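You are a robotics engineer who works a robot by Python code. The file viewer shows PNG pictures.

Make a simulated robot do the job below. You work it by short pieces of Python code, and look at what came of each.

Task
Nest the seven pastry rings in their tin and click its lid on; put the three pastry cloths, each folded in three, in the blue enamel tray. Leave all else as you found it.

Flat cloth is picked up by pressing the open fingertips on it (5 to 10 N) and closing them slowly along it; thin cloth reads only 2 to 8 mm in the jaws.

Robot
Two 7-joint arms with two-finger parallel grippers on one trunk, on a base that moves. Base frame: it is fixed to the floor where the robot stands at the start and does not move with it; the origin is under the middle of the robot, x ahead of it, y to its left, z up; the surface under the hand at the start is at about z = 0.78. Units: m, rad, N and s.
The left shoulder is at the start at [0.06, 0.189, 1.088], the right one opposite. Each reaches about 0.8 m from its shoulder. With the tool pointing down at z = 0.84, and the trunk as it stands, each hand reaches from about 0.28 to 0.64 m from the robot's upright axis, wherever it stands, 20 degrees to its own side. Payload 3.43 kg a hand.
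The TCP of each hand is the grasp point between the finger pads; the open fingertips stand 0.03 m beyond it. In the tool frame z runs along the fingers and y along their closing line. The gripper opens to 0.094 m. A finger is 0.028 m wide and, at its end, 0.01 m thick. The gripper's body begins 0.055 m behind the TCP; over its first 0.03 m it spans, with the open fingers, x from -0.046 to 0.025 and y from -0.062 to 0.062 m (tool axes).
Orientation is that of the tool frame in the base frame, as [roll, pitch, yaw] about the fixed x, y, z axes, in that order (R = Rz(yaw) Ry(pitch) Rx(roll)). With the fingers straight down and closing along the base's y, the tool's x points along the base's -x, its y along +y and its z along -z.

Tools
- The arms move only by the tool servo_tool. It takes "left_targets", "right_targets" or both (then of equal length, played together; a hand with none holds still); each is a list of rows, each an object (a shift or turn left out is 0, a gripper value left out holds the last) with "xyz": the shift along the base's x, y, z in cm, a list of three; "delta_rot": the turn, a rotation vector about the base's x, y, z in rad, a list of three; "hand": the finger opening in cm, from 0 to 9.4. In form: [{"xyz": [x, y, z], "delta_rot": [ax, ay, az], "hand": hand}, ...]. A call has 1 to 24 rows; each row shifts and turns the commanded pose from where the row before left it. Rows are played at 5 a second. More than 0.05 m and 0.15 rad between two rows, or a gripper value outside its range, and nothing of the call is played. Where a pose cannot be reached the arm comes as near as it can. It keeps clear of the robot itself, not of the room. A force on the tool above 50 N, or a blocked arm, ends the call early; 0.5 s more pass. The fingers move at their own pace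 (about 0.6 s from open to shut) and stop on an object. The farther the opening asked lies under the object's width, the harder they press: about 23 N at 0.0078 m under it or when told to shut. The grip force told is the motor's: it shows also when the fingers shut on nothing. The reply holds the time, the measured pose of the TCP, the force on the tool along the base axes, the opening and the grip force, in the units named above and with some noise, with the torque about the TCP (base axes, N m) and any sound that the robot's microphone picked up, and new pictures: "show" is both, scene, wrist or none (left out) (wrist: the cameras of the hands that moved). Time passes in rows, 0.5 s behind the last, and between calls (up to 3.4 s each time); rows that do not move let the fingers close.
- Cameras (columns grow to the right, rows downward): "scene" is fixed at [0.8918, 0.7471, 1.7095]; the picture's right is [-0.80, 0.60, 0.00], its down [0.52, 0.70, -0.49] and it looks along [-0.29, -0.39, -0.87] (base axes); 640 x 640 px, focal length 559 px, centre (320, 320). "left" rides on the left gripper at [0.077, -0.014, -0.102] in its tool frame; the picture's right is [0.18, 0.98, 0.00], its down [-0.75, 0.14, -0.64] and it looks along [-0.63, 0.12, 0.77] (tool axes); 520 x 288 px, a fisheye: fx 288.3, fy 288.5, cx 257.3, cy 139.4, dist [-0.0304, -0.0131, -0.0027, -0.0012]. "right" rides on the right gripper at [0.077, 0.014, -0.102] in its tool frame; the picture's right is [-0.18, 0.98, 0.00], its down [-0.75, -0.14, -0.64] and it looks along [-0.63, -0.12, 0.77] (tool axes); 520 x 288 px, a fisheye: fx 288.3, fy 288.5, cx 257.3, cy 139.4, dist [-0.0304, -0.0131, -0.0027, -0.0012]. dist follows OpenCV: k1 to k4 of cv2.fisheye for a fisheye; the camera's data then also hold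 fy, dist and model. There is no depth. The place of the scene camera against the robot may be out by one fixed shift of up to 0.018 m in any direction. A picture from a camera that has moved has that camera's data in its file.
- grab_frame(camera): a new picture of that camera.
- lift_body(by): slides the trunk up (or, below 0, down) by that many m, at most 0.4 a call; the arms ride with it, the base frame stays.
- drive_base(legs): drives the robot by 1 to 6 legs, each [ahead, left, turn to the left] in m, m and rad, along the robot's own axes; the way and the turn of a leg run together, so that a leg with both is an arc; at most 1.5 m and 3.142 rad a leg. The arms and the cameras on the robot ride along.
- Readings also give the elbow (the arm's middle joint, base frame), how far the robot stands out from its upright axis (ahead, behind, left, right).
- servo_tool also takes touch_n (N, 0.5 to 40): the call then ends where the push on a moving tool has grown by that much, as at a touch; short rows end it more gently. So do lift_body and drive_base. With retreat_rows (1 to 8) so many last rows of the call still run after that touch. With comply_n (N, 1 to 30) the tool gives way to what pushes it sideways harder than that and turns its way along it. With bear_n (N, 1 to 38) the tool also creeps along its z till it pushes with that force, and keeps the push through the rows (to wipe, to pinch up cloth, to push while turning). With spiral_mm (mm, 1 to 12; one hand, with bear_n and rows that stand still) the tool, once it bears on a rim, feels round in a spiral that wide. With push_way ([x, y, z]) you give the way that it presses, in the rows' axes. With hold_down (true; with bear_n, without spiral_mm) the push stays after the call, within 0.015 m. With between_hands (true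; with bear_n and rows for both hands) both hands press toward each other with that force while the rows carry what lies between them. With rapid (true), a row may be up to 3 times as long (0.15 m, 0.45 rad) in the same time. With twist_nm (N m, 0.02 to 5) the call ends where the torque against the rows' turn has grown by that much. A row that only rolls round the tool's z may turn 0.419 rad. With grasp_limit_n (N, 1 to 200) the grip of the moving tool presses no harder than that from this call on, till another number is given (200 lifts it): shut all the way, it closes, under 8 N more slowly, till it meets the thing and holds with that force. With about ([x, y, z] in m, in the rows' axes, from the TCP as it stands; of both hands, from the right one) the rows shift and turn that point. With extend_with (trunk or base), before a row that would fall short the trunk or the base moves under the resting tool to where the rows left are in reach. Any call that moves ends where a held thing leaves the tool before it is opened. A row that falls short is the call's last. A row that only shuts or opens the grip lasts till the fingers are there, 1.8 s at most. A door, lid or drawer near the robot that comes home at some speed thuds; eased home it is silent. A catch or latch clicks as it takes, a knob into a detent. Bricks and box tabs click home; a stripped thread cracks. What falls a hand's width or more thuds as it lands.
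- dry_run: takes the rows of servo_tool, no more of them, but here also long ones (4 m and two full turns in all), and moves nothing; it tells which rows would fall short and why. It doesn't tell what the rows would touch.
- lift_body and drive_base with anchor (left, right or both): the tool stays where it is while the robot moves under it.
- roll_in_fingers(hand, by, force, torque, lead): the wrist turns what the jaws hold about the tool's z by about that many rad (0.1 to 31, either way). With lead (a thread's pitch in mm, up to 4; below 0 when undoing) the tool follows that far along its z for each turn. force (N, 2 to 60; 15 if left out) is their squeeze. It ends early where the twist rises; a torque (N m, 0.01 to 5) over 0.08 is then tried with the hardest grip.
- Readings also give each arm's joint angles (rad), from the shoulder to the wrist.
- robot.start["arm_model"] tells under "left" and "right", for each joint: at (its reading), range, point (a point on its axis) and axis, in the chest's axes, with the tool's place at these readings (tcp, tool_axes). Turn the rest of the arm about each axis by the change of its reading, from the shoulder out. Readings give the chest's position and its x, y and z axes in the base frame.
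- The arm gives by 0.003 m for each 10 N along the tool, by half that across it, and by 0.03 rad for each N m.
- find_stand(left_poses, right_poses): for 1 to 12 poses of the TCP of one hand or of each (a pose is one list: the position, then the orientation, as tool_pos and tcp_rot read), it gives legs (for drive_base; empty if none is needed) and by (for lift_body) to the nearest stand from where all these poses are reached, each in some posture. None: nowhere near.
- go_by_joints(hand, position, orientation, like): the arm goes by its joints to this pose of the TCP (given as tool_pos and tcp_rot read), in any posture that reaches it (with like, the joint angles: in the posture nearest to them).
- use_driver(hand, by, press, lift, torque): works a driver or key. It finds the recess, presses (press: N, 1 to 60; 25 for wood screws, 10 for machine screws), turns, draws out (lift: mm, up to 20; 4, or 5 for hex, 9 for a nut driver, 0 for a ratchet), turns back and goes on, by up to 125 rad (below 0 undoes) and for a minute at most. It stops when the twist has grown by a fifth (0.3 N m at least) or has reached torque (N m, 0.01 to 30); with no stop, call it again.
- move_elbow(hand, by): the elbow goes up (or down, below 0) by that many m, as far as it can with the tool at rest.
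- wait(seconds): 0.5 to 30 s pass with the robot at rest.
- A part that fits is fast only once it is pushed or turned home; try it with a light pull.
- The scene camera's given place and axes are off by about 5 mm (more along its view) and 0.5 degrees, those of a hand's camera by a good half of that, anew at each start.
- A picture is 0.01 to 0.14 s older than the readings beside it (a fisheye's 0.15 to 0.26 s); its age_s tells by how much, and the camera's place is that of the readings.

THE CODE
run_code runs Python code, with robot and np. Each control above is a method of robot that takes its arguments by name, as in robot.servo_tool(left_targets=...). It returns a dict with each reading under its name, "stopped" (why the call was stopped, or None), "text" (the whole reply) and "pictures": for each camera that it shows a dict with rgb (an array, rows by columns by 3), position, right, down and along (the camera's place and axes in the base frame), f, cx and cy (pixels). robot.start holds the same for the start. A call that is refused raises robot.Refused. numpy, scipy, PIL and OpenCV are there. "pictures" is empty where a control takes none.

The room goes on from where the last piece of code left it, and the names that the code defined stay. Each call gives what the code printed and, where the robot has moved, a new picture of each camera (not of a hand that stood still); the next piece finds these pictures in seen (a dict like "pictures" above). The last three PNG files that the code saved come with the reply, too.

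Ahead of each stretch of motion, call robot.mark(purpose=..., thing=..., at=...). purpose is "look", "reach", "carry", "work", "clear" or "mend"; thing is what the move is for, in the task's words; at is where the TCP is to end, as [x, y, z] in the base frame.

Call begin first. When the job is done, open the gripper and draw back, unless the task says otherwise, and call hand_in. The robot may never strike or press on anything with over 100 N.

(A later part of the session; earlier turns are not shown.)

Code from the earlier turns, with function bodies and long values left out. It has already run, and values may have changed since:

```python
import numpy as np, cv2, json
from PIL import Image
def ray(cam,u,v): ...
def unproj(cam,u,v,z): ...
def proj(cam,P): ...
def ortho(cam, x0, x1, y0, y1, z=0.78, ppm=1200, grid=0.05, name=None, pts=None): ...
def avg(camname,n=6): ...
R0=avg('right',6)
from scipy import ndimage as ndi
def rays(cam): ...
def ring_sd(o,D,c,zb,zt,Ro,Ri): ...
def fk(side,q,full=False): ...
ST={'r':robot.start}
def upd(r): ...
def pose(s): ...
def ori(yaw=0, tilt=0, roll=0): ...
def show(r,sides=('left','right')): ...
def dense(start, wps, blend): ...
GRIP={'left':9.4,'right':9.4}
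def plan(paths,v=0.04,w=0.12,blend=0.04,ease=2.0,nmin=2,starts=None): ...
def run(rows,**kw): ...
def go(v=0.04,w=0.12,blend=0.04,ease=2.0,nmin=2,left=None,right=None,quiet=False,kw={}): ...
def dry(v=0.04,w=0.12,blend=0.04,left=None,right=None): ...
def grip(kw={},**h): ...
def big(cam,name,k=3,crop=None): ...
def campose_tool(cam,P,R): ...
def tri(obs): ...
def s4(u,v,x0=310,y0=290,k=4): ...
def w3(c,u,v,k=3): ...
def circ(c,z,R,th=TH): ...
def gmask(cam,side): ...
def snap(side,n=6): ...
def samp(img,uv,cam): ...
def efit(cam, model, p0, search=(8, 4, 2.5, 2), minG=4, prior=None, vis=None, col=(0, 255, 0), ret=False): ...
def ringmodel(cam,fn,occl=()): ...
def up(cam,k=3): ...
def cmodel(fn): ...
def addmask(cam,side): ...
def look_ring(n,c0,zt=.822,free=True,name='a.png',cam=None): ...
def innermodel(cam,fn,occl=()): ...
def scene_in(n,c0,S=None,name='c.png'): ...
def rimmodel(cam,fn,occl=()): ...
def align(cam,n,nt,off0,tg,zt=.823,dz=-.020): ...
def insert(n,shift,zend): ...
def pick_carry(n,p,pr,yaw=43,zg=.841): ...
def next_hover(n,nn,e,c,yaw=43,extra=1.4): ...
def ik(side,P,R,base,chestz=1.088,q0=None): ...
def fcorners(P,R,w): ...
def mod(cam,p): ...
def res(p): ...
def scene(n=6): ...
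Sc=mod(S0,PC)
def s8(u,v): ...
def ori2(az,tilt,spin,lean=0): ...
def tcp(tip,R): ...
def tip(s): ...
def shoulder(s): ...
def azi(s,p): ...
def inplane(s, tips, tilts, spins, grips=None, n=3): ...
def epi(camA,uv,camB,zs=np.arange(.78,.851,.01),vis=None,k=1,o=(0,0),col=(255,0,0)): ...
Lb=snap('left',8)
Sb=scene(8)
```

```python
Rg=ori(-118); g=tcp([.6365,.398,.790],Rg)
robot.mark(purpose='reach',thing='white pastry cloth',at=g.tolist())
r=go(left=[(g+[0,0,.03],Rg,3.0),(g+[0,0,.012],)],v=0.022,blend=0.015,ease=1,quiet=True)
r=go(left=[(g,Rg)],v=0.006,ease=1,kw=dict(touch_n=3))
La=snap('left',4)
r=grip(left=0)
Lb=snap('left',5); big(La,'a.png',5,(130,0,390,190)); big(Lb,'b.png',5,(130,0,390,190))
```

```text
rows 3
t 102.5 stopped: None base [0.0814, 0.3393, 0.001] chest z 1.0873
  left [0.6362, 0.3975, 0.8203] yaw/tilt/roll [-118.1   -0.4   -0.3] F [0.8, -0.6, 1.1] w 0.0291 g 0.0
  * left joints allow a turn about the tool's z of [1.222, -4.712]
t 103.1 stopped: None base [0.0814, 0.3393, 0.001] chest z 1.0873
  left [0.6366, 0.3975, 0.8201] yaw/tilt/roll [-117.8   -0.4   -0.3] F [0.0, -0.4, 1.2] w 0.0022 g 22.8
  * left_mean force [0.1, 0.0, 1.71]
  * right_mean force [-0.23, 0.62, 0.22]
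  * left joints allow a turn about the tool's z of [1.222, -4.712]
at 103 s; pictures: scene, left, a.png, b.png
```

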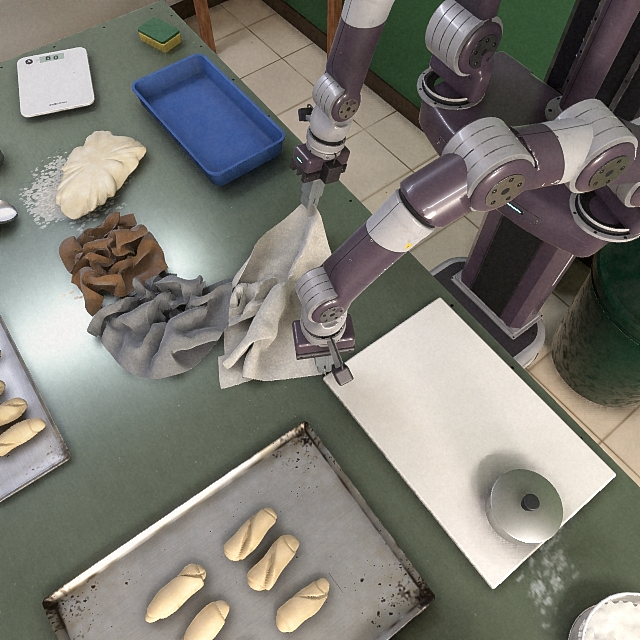

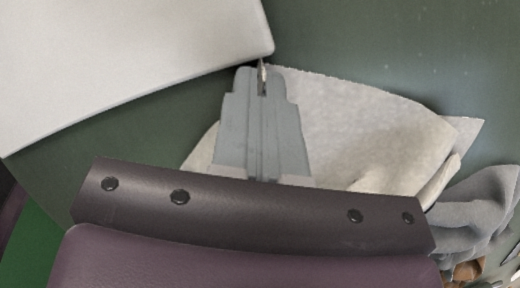

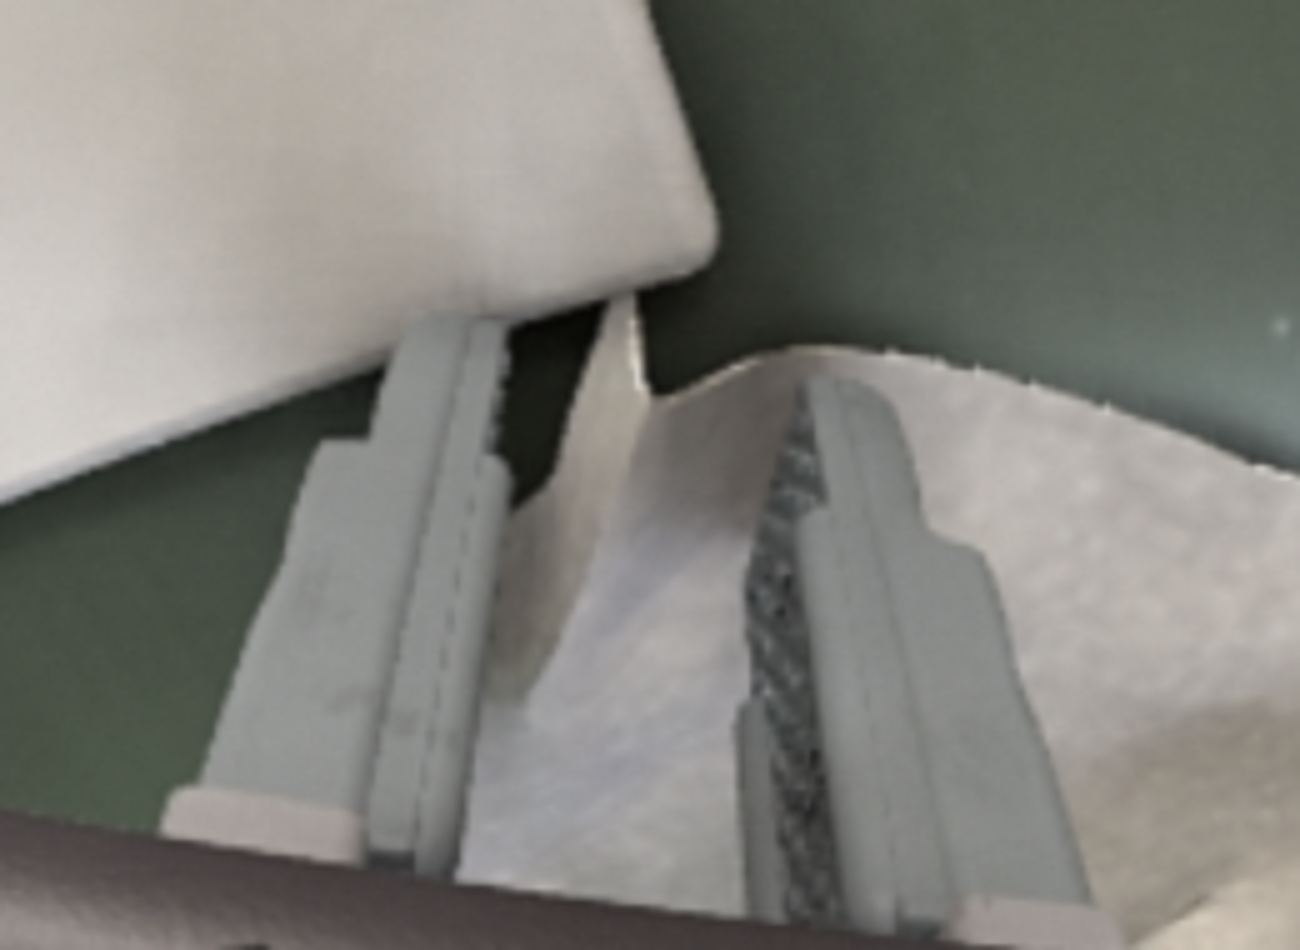

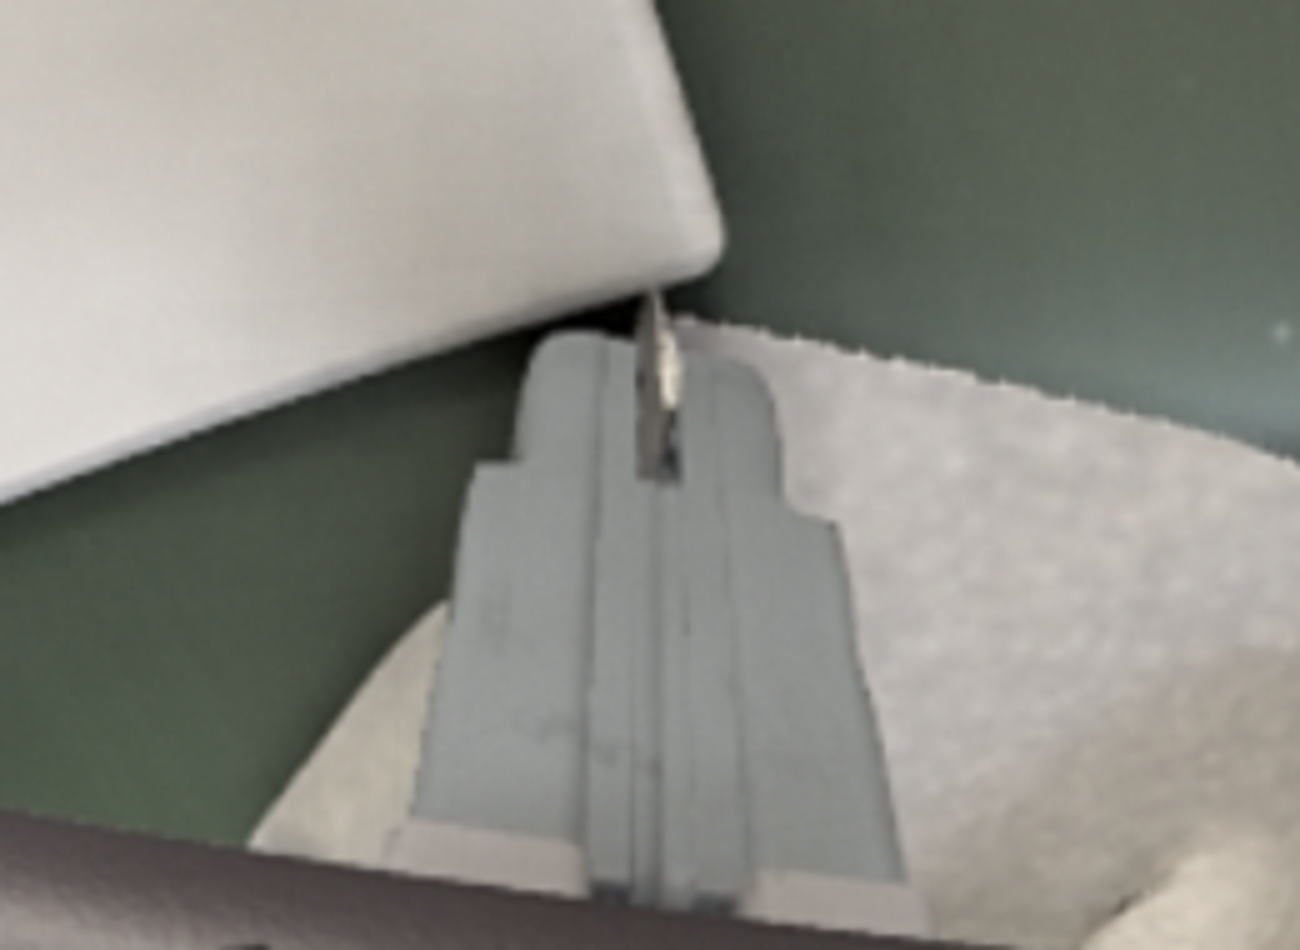

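```python
for cz in (1.09,1.19,1.24,1.29):
    for tilt in (0,15,30,45):
        o=[]
        for x in (.36,.47):
            Rr=ori2(-5,tilt,-85)
            zs=[z for z in np.arange(1.0,1.34,.02) if ik('left',tcp([x,.16,z],Rr),Rr,(0,0),cz,q0=[0,.1,.1,1.9,0,.8,-1.5])[0]<.001]
            o.append(round(max(zs),2) if zs else None)
        print(cz,tilt,[None if v is None else float(v) for v in o],end=' | ')
    print()
for cz in (1.19,1.24,1.29):
    for tilt in (0,20):
        Rr=ori2(-5,tilt,-85); e,q=ik('left',tcp([.36,.16,.79],Rr),Rr,(0,0),cz,q0=[0,.5,.6,1.5,0,.1,-1.5]); print(cz,tilt,round(e,4),q.round(2))
print(ST['r']['left_joint angles'],ST['r']['right_joint angles'])
```

```text
1.09 0 [1.0, None] | 1.09 15 [1.1, 1.1] | 1.09 30 [1.2, 1.2] | 1.09 45 [None, 1.3] | 
1.19 0 [1.1, 1.08] | 1.19 15 [1.2, 1.2] | 1.19 30 [1.3, 1.3] | 1.19 45 [1.04, 1.34] | 
1.24 0 [1.18, 1.14] | 1.24 15 [1.26, 1.2] | 1.24 30 [1.34, 1.34] | 1.24 45 [1.08, 1.34] | 
1.29 0 [1.2, 1.18] | 1.29 15 [1.3, 1.3] | 1.29 30 [1.34, 1.34] | 1.29 45 [1.14, 1.34] | 
1.19 0 0.0 [-0.1   0.71  0.75  1.68  0.45  0.   -1.92]
1.19 20 0.0 [-0.1   1.13  0.15  2.31  0.01 -0.8  -1.47]
1.24 0 0.0 [-0.1   0.95  0.63  1.65 -0.02 -0.08 -1.45]
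1.24 20 0.0006 [-0.1   0.86  0.91  1.68  0.01 -0.65 -1.47]
1.29 0 0.0 [-0.1   0.74  1.5   0.7   0.01  0.21 -1.48]
1.29 20 0.0001 [-0.1   1.07  0.87  1.53  0.01 -0.68 -1.47]
[-0.265, 1.035, 0.148, 1.187, -0.01, 0.771, -1.784] [0.068, -0.028, 0.909, 1.911, 0.021, 0.087, -1.599]
at 103 s; pictures: none, as the robot has not moved
```

```python
def state(s):
    P,R=pose(s); t=tip(s); az=azi(s,t); z=R.apply([0,0,1]); f=np.array([np.cos(np.radians(az)),np.sin(np.radians(az)),0])
    tilt=np.degrees(np.arctan2(z@f,-z[2])); Q=(ori2(az,tilt,0).inv()*R).as_rotvec()
    return t,tilt,-np.degrees(Q[2]),az
def path(s,wp,n=3):
    # wp: list of (tip, tilt, yaw) ; yaw = az + spin, so that the pads keep their world heading
    t,tilt,spin,az=state(s); tips=[t]+[np.array(w[0],float) for w in wp]
    return inplane(s,tips,[tilt]+[w[1] for w in wp],[spin]+[w[2]-azi(s,w[0]) for w in wp],None if len(wp[0])<4 else [GRIP[s]]+[w[3] for w in wp],n=n)
def spath(s,wp,n=8,smooth=2.0):
    # the same, with the corners of the fingertip path rounded
    t,tilt,spin,az=state(s); A=[np.r_[t,tilt,spin+az,GRIP[s]]]
    for w in wp: A.append(np.r_[w[0],w[1],w[2],w[3] if len(w)>3 else A[-1][5]])
    A=np.array(A); u=np.linspace(0,len(A)-1,(len(A)-1)*n+1); B=np.stack([np.interp(u,np.arange(len(A)),A[:,i]) for i in range(6)],-1)
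    if smooth>0:
        k=int(4*smooth)+1; k=min(k,len(B)-1); E=np.vstack([2*B[0]-B[k:0:-1],B,2*B[-1]-B[-2:-k-2:-1]]); B=ndi.gaussian_filter1d(E,smooth,axis=0,mode='nearest')[k:-k]
    W=[]
    for b in B[1:]:
        az=azi(s,b[:3]); R=ori2(az,b[3],b[4]-az); W.append((tcp(b[:3],R),R,b[5]))
    return W
print(state('left'),state('right'))
robot.mark(purpose='carry',thing='white pastry cloth',at=[.49,.465,1.21])
r=upd(robot.lift_body(by=0.12)); show(r)
WL=spath('left',[([.575,.42,1.04],10,-105),([.50,.466,1.19],20,-90)]); WR=spath('right',[([.475,.128,1.07],15,84),([.50,.154,1.19],20,90)])
print([round(float(np.linalg.norm((a[0]+a[1].apply([0,0,.03]))-(b[0]+b[1].apply([0,0,.03])))),3) for a,b in zip(WL,WR)])
dry(left=WL,right=WR,blend=0)
```

```text
(array([0.63654942, 0.39776399, 0.7901012 ]), np.float64(-0.22175181415152956), np.float64(-103.02928410191133), np.float64(-14.744852964244531)) (array([0.47021512, 0.13022722, 0.85031288]), np.float64(14.930843009911664), np.float64(89.91652869013329), np.float64(-3.420325456495818))
t 105.2 stopped: None base [0.0814, 0.3393, 0.001] chest z 1.2077
  left [0.6363, 0.3972, 0.9402] yaw/tilt/roll [-117.8   -0.4   -0.2] F [0.0, -0.3, 0.1] w 0.0022 g 23.1
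  right [0.463, 0.1308, 0.9985] yaw/tilt/roll [ 86.5   0.1 -14.9] F [-0.1, 0.2, 0.0] w 0.0015 g 23.0
[0.318, 0.316, 0.314, 0.313, 0.311, 0.31, 0.31, 0.309, 0.308, 0.307, 0.306, 0.306, 0.307, 0.308, 0.31, 0.312]
N 11 every row is in reach
at 105 s; pictures: scene, right, left
```

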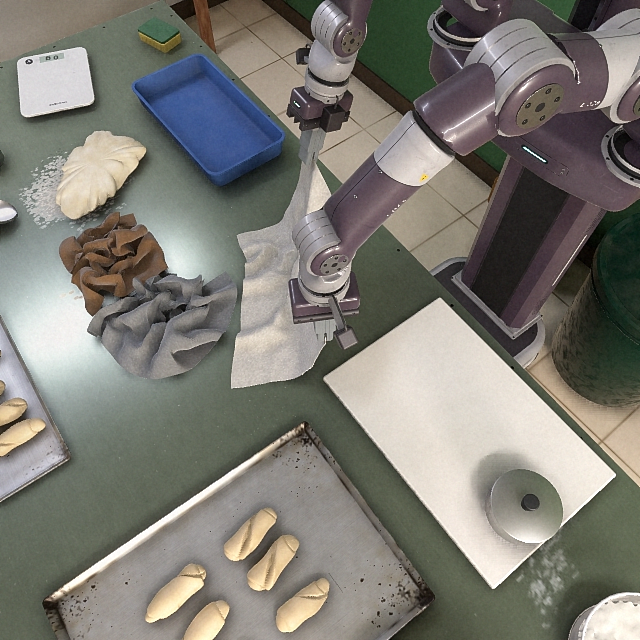

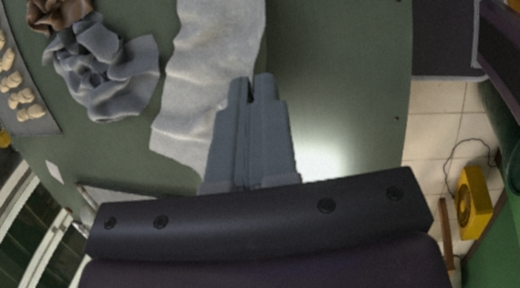

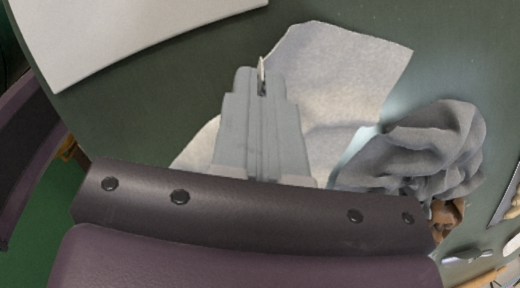

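```python
Sb=scene(6); big(Sb,'a.png',5,(190,130,390,410))
a=unproj(Sb,231.5,387.5,.781); b=unproj(Sb,238,234.5,.781); print(a,b,np.linalg.norm(a-b))
r=go(left=WL,right=WR,blend=0,v=0.022,ease=2.5)
r=upd(robot.wait(seconds=0.5))
Sb=scene(6); Lb=snap('left',4); Rb=snap('right',4)
big(Sb,'b.png',4,(230,60,520,400)); big(np.vstack([Lb['rgb'],Rb['rgb']]),'c.png',2.4)
```

```text
[0.79045956 0.33025823 0.781     ] [0.59603778 0.05224944 0.781     ] 0.339247280501146
rows 18
t 109.5 stopped: None base [0.0814, 0.3393, 0.001] chest z 1.2116
  left [0.49, 0.4687, 1.2181] yaw/tilt/roll [-90.8   3.4  19.8] F [0.3, -0.1, -0.1] w 0.0022 g 22.9
  right [0.4895, 0.1536, 1.2192] yaw/tilt/roll [ 89.6  -0.  -20.1] F [-0.2, 0.8, 0.0] w 0.0015 g 23.4
  * left joints allow a turn about the tool's z of [1.571, -4.363]
  * right joints allow a turn about the tool's z of [4.538, -1.396]
at 111 s; pictures: scene, right, left, a.png, b.png, c.png
```

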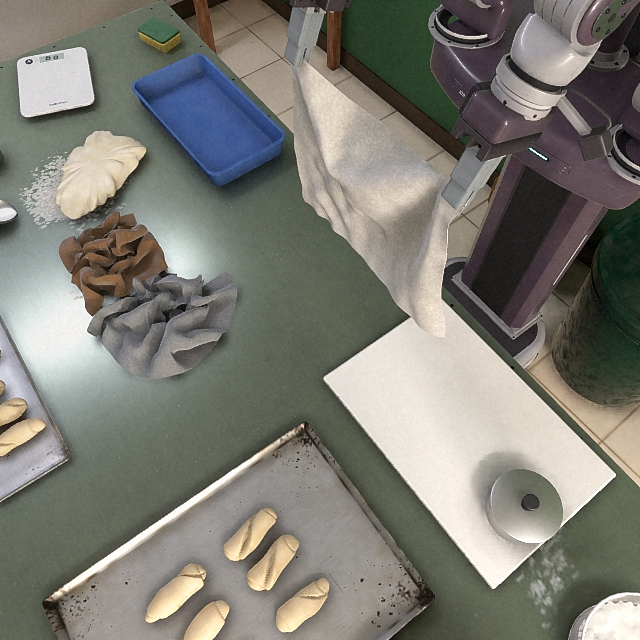

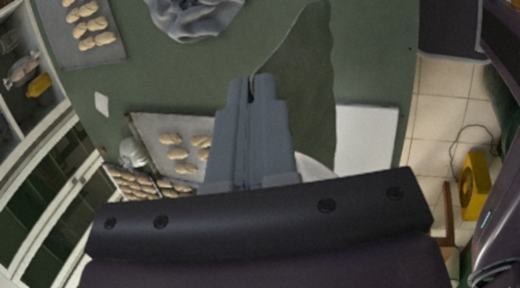

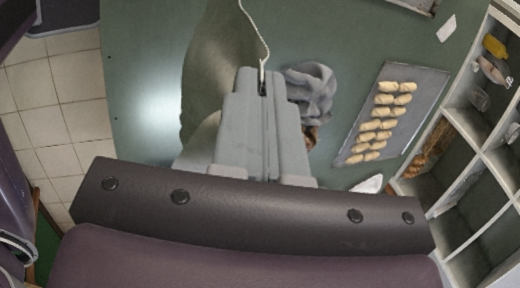

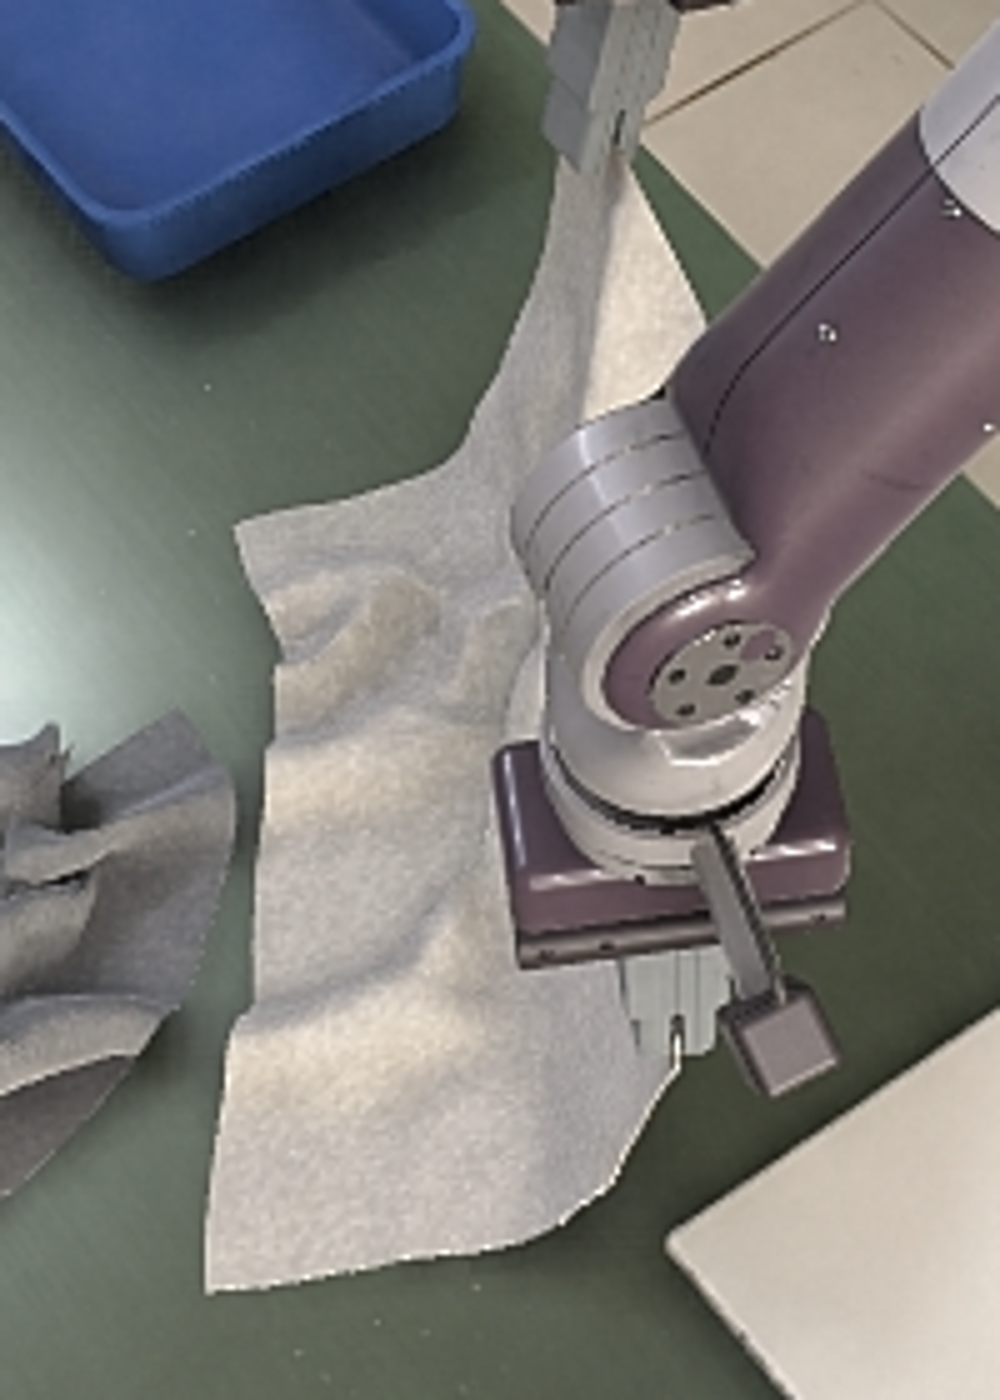

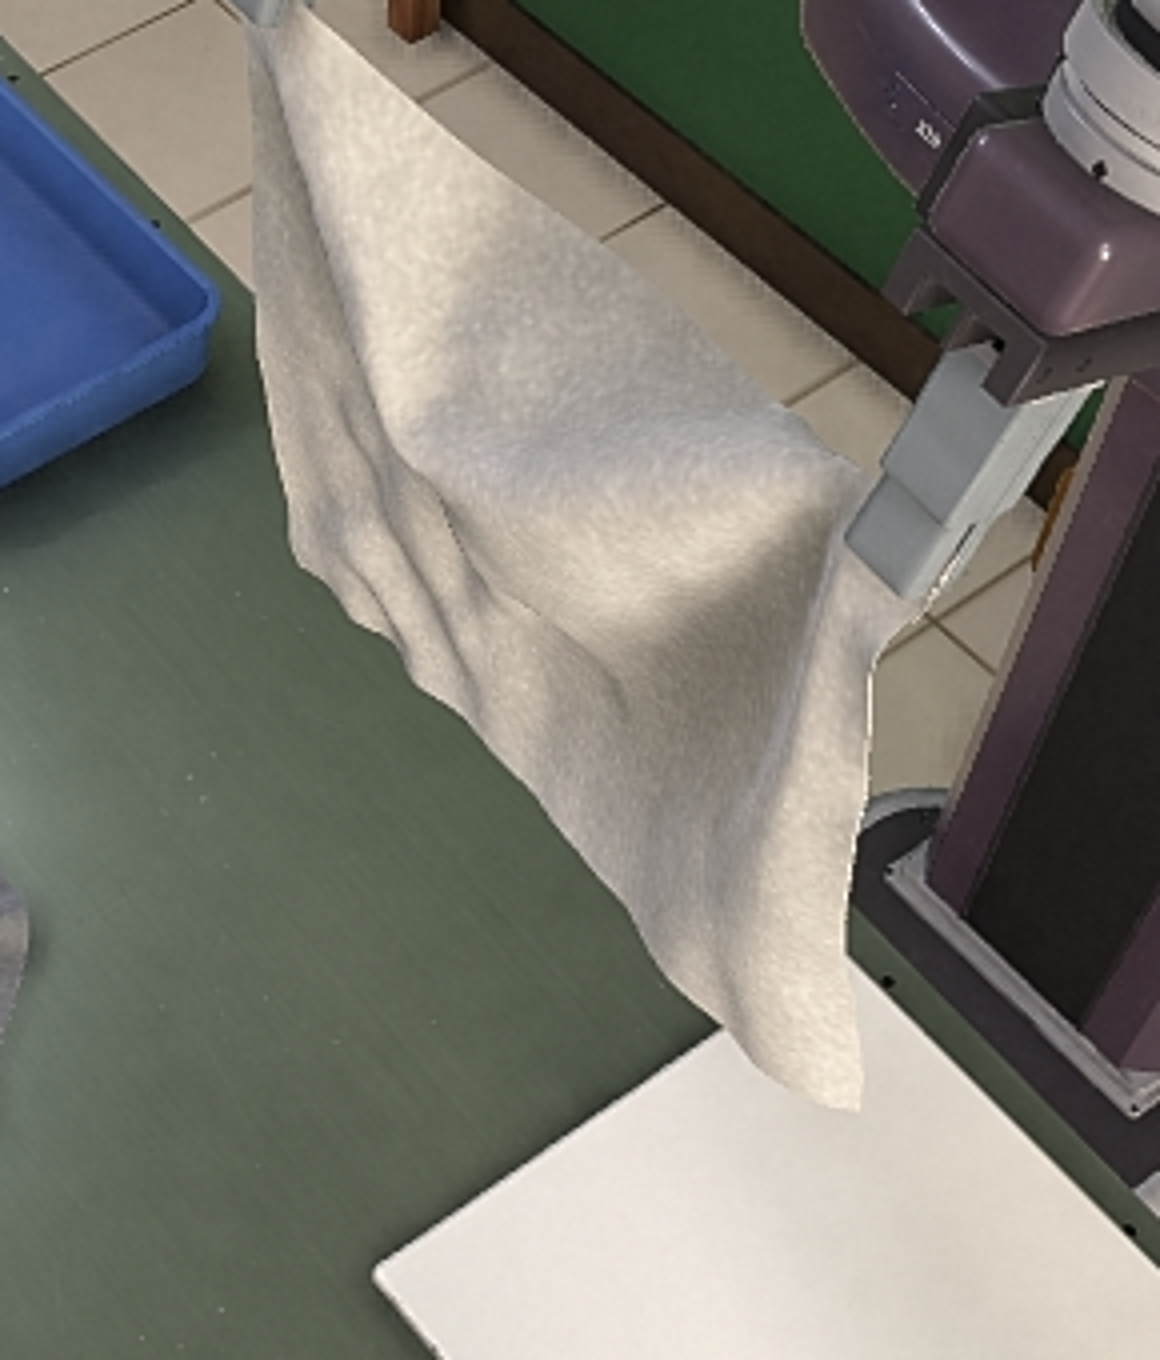

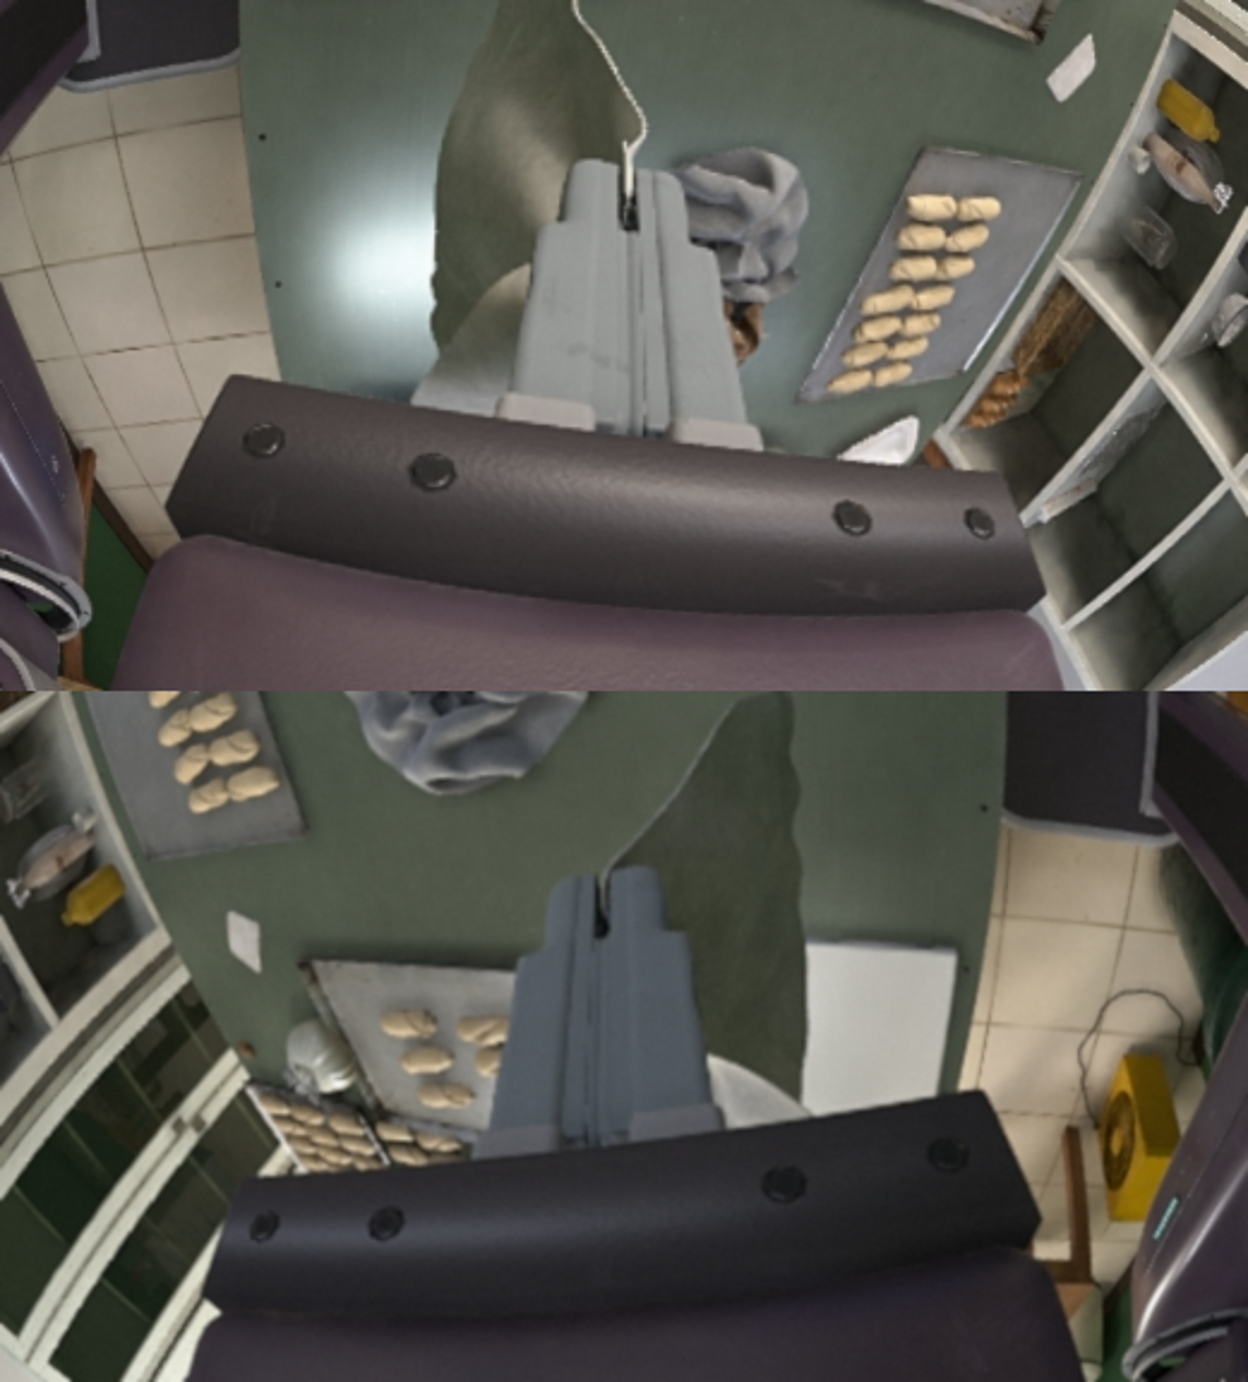

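```python
def onx(cam,u,v,x):
    w=ray(cam,u,v); p=np.array(cam['position']); return p+w*(x-p[0])/w[0]
def ony(cam,u,v,y):
    w=ray(cam,u,v); p=np.array(cam['position']); return p+w*(y-p[1])/w[1]
print(tip('left'),tip('right'))
print('R bottom',tri([(Sb,230+297/4,60+565/4),(Rb,788/2.4,2/2.4)]))
for x in (.48,.49,.5,.51): print(x,onx(Sb,230+297/4,60+565/4,x).round(3),onx(Sb,230+860/4,60+1110/4,x).round(3),onx(Sb,230+540/4,60+800/4,x).round(3))
def side(cam,x,y0,y1,z0,z1,ppm=2000,name=None):
    H=int((z1-z0)*ppm); W=int((y1-y0)*ppm); Z=z1-(np.arange(H)+.5)/ppm; Y=y0+(np.arange(W)+.5)/ppm
    P=np.stack([np.full((H,W),x),np.repeat(Y[None],H,0),np.repeat(Z[:,None],W,1)],-1); uv=(proj(cam,P)-.5).astype(np.float32)
    o=cv2.remap(cam['rgb'],uv[...,0],uv[...,1],cv2.INTER_CUBIC)
    for z in np.arange(np.ceil(z0/.05)*.05,z1,.05): r=int((z1-z)*ppm); cv2.line(o,(0,r),(W,r),(200,200,0),1); cv2.putText(o,'%.2f'%z,(2,r-2),0,.45,(255,255,0))
    for y in np.arange(np.ceil(y0/.05)*.05,y1,.05): c=int((y-y0)*ppm); cv2.line(o,(c,0),(c,H),(200,200,0),1); cv2.putText(o,'%.2f'%y,(c+2,14),0,.45,(255,255,0))
    if name: Image.fromarray(o).save(name)
    return o
side(Sb,.5,.08,.55,.78,1.25,name='a.png')
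o1=ortho(Sc,.33,.63,-.5,-.02,z=.782,ppm=2200); o2=ortho(Sc,.33,.63,-.5,-.02,z=.83,ppm=2200); Image.fromarray(np.vstack([o1,o2])).save('b.png')
o1=ortho(R0,.33,.63,-.5,-.02,z=.782,ppm=2200); o2=ortho(R0,.33,.63,-.5,-.02,z=.83,ppm=2200); Image.fromarray(np.vstack([o1,o2])).save('c.png')
```

```text
[0.4990387  0.46639557 1.19012287] [0.49960337 0.15422578 1.19122492]
R bottom (array([0.50142029, 0.16879614, 0.92175674]), [5.1, 5.1])
0.48 [0.48  0.129 0.871] [0.48  0.514 0.89 ] [0.48  0.312 0.88 ]
0.49 [0.49  0.143 0.891] [0.49 0.52 0.91] [0.49  0.322 0.9  ]
0.5 [0.5   0.158 0.911] [0.5   0.525 0.929] [0.5   0.332 0.919]
0.51 [0.51  0.172 0.93 ] [0.51  0.53  0.948] [0.51  0.342 0.939]
at 111 s; pictures: a.png, b.png, c.png
```

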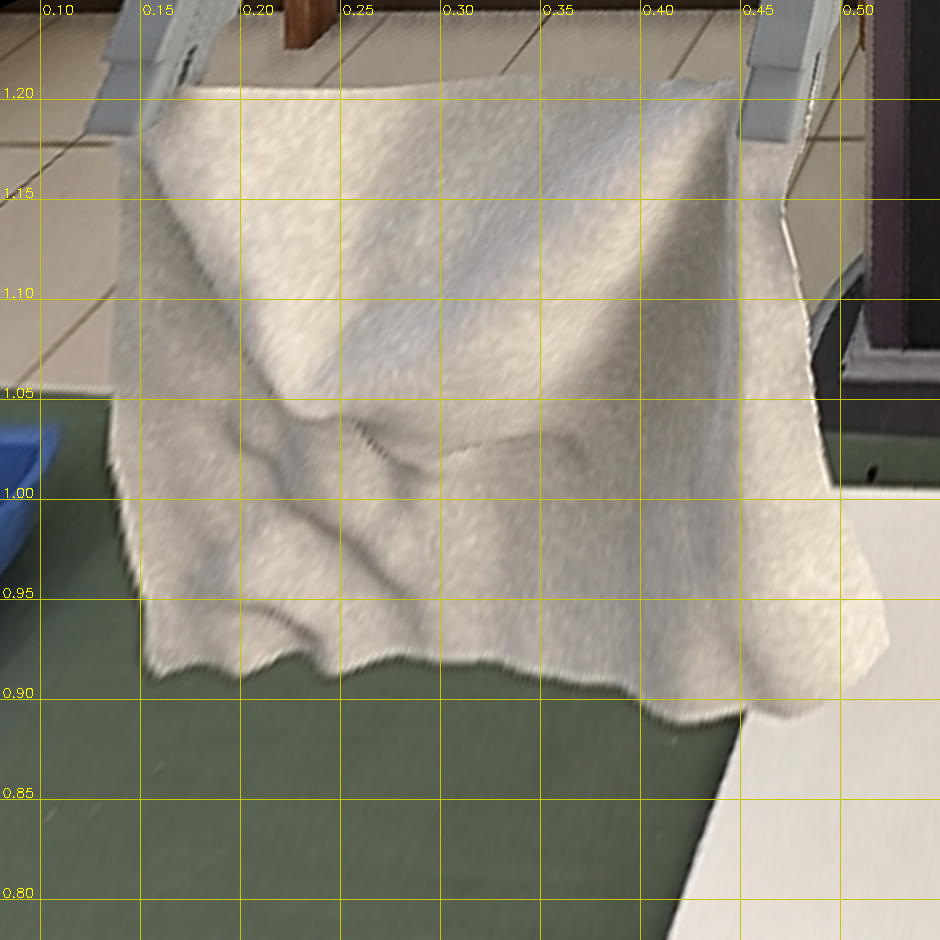

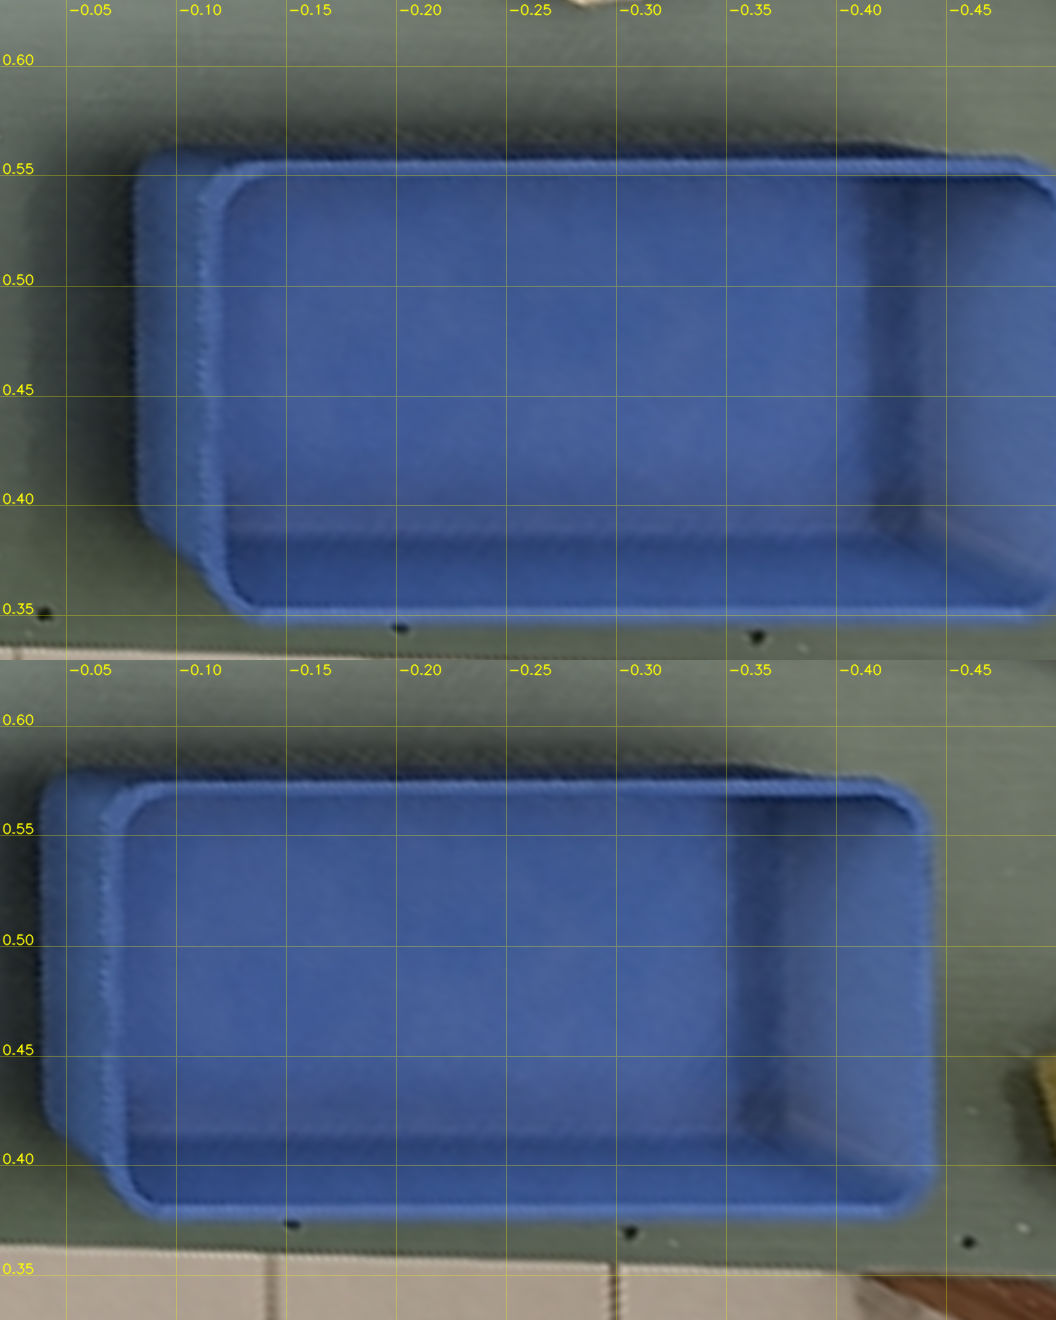

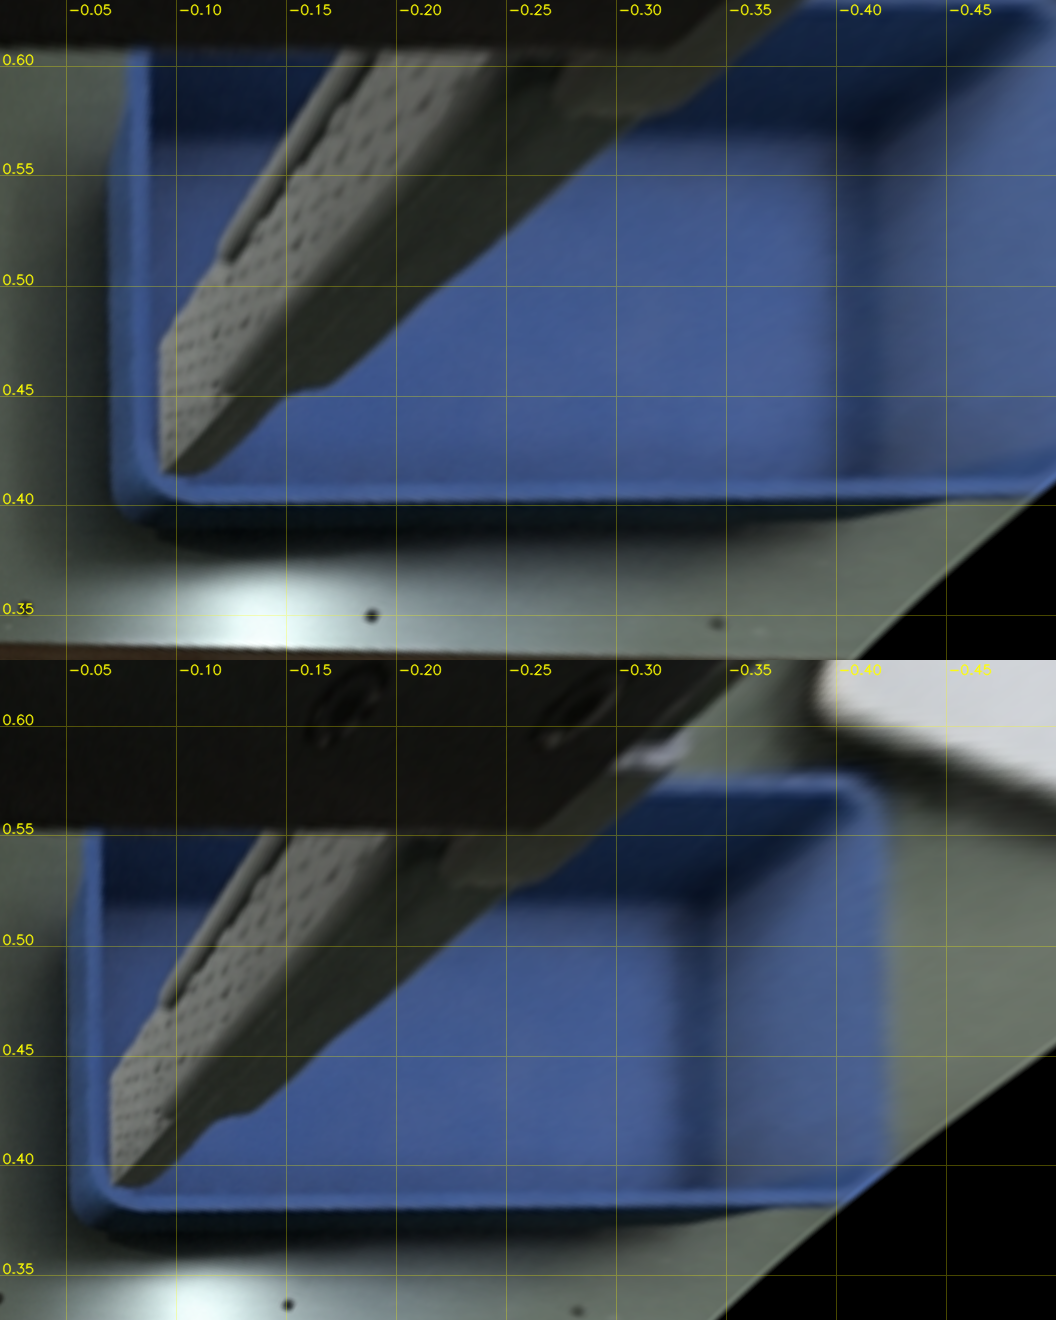

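```python
robot.mark(purpose='carry',thing='white pastry cloth',at=[.49,.23,1.218])
r=upd(robot.drive_base(legs=[[0.0,-0.235,0]])); show(r)
Sb=scene(5); ortho(Sb,0.3,1.0,-0.2,0.55,z=.783,ppm=1500,name='a.png')
def lay(s,y):
    yw=-90 if s=='left' else 90
    return spath(s,[([.60,y,1.13],20,yw),([.655,y,1.065],20,yw),([.585,y,1.015],15,yw),([.515,y,.945],10,yw),([.445,y,.875],5,yw),([.378,y,.797],3,yw)],smooth=1.5)
WL=lay('left',.355); WR=lay('right',.033)
dry(left=WL,right=WR,blend=0)
```

```text
t 112.8 stopped: None base [0.0857, 0.1073, 0.006] chest z 1.2115
  left [0.4894, 0.2328, 1.2184] yaw/tilt/roll [-90.4   3.3  19.8] F [0.1, 0.1, 0.2] w 0.0022 g 23.4
  right [0.4909, -0.082, 1.2192] yaw/tilt/roll [ 90.4   0.2 -20. ] F [-0.3, 0.8, 0.2] w 0.0015 g 23.3
N 18 every row is in reach
at 114 s; pictures: scene, right, left, a.png
```

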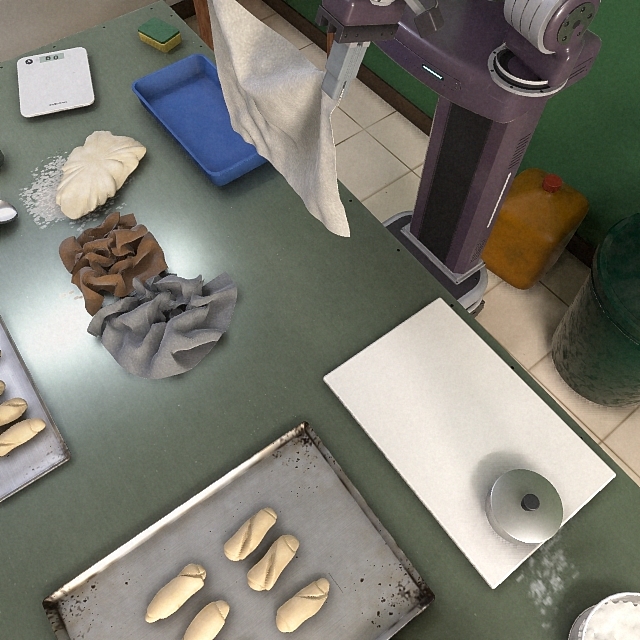

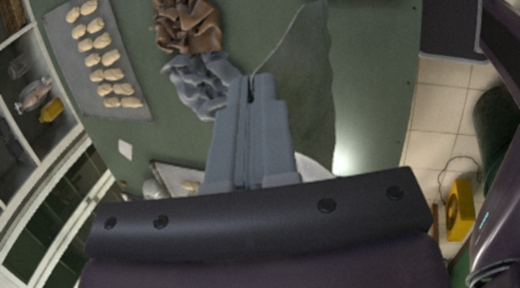

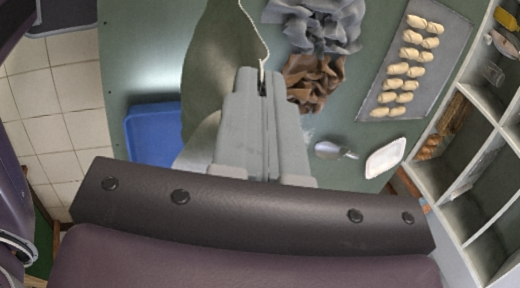

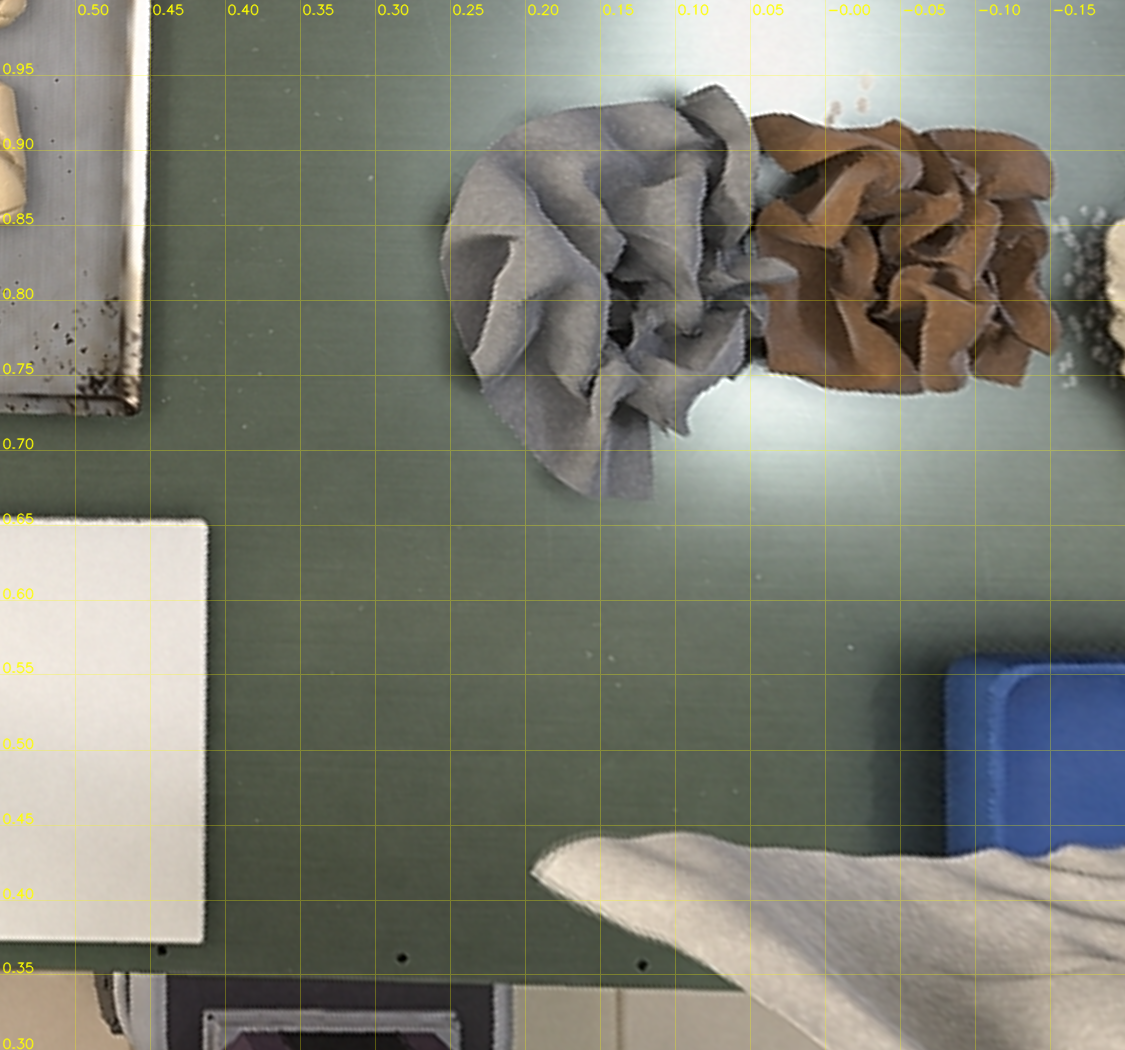

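```python
def both(wp,yl,yr,smooth=1.5,n=8):
    return spath('left',[([x,yl,z],t,-90) for x,z,t in wp],n=n,smooth=smooth),spath('right',[([x,yr,z],t,90) for x,z,t in wp],n=n,smooth=smooth)
WL,WR=both([(.60,1.14,20),(.652,1.075,20)],.346,.024)
robot.mark(purpose='work',thing='white pastry cloth',at=[.376,.346,.827])
r=go(left=WL,right=WR,blend=0,v=0.022,ease=3)
S1=scene(4); Lb=snap('left',3); Rb=snap('right',3)
WL,WR=both([(.60,1.03,16),(.545,.975,12)],.346,.024)
r=go(left=WL,right=WR,blend=0,v=0.016,ease=1.5)
S2=scene(4); Lc=snap('left',3); Rc=snap('right',3)
big(np.hstack([S1['rgb'][60:420,160:420],S2['rgb'][60:420,160:420]]),'a.png',3)
big(np.vstack([np.hstack([Lb['rgb'][:200],Rb['rgb'][:200]]),np.hstack([Lc['rgb'][:200],Rc['rgb'][:200]])]),'b.png',1.6)
ortho(S2,0.33,.75,-0.1,0.45,z=.783,ppm=2000,name='c.png');
```

```text
rows 14
t 118.3 stopped: None base [0.0857, 0.1074, 0.006] chest z 1.2137
  left [0.642, 0.3451, 1.1031] yaw/tilt/roll [-89.5  -2.   19.8] F [0.7, -0.1, 0.0] w 0.0022 g 22.6
  right [0.6427, 0.0224, 1.1028] yaw/tilt/roll [ 90.5   4.1 -19.7] F [-0.5, 0.5, 0.5] w 0.0015 g 23.1
  * left joints allow a turn about the tool's z of [1.222, -4.538]
  * right joints allow a turn about the tool's z of [4.363, -1.571]
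rows 11
t 121.2 stopped: None base [0.0857, 0.1074, 0.006] chest z 1.2083
  left [0.5383, 0.3452, 1.004] yaw/tilt/roll [-90.   -1.6  11.7] F [0.3, -0.2, 0.1] w 0.0022 g 23.3
  right [0.5379, 0.0231, 1.0046] yaw/tilt/roll [ 90.4   2.9 -11.3] F [-0.1, 0.4, 0.0] w 0.0015 g 23.3
  * left joints allow a turn about the tool's z of [1.222, -4.712]
  * right joints allow a turn about the tool's z of [4.189, -1.571]
at 122 s; pictures: scene, right, left, a.png, b.png, c.png
```

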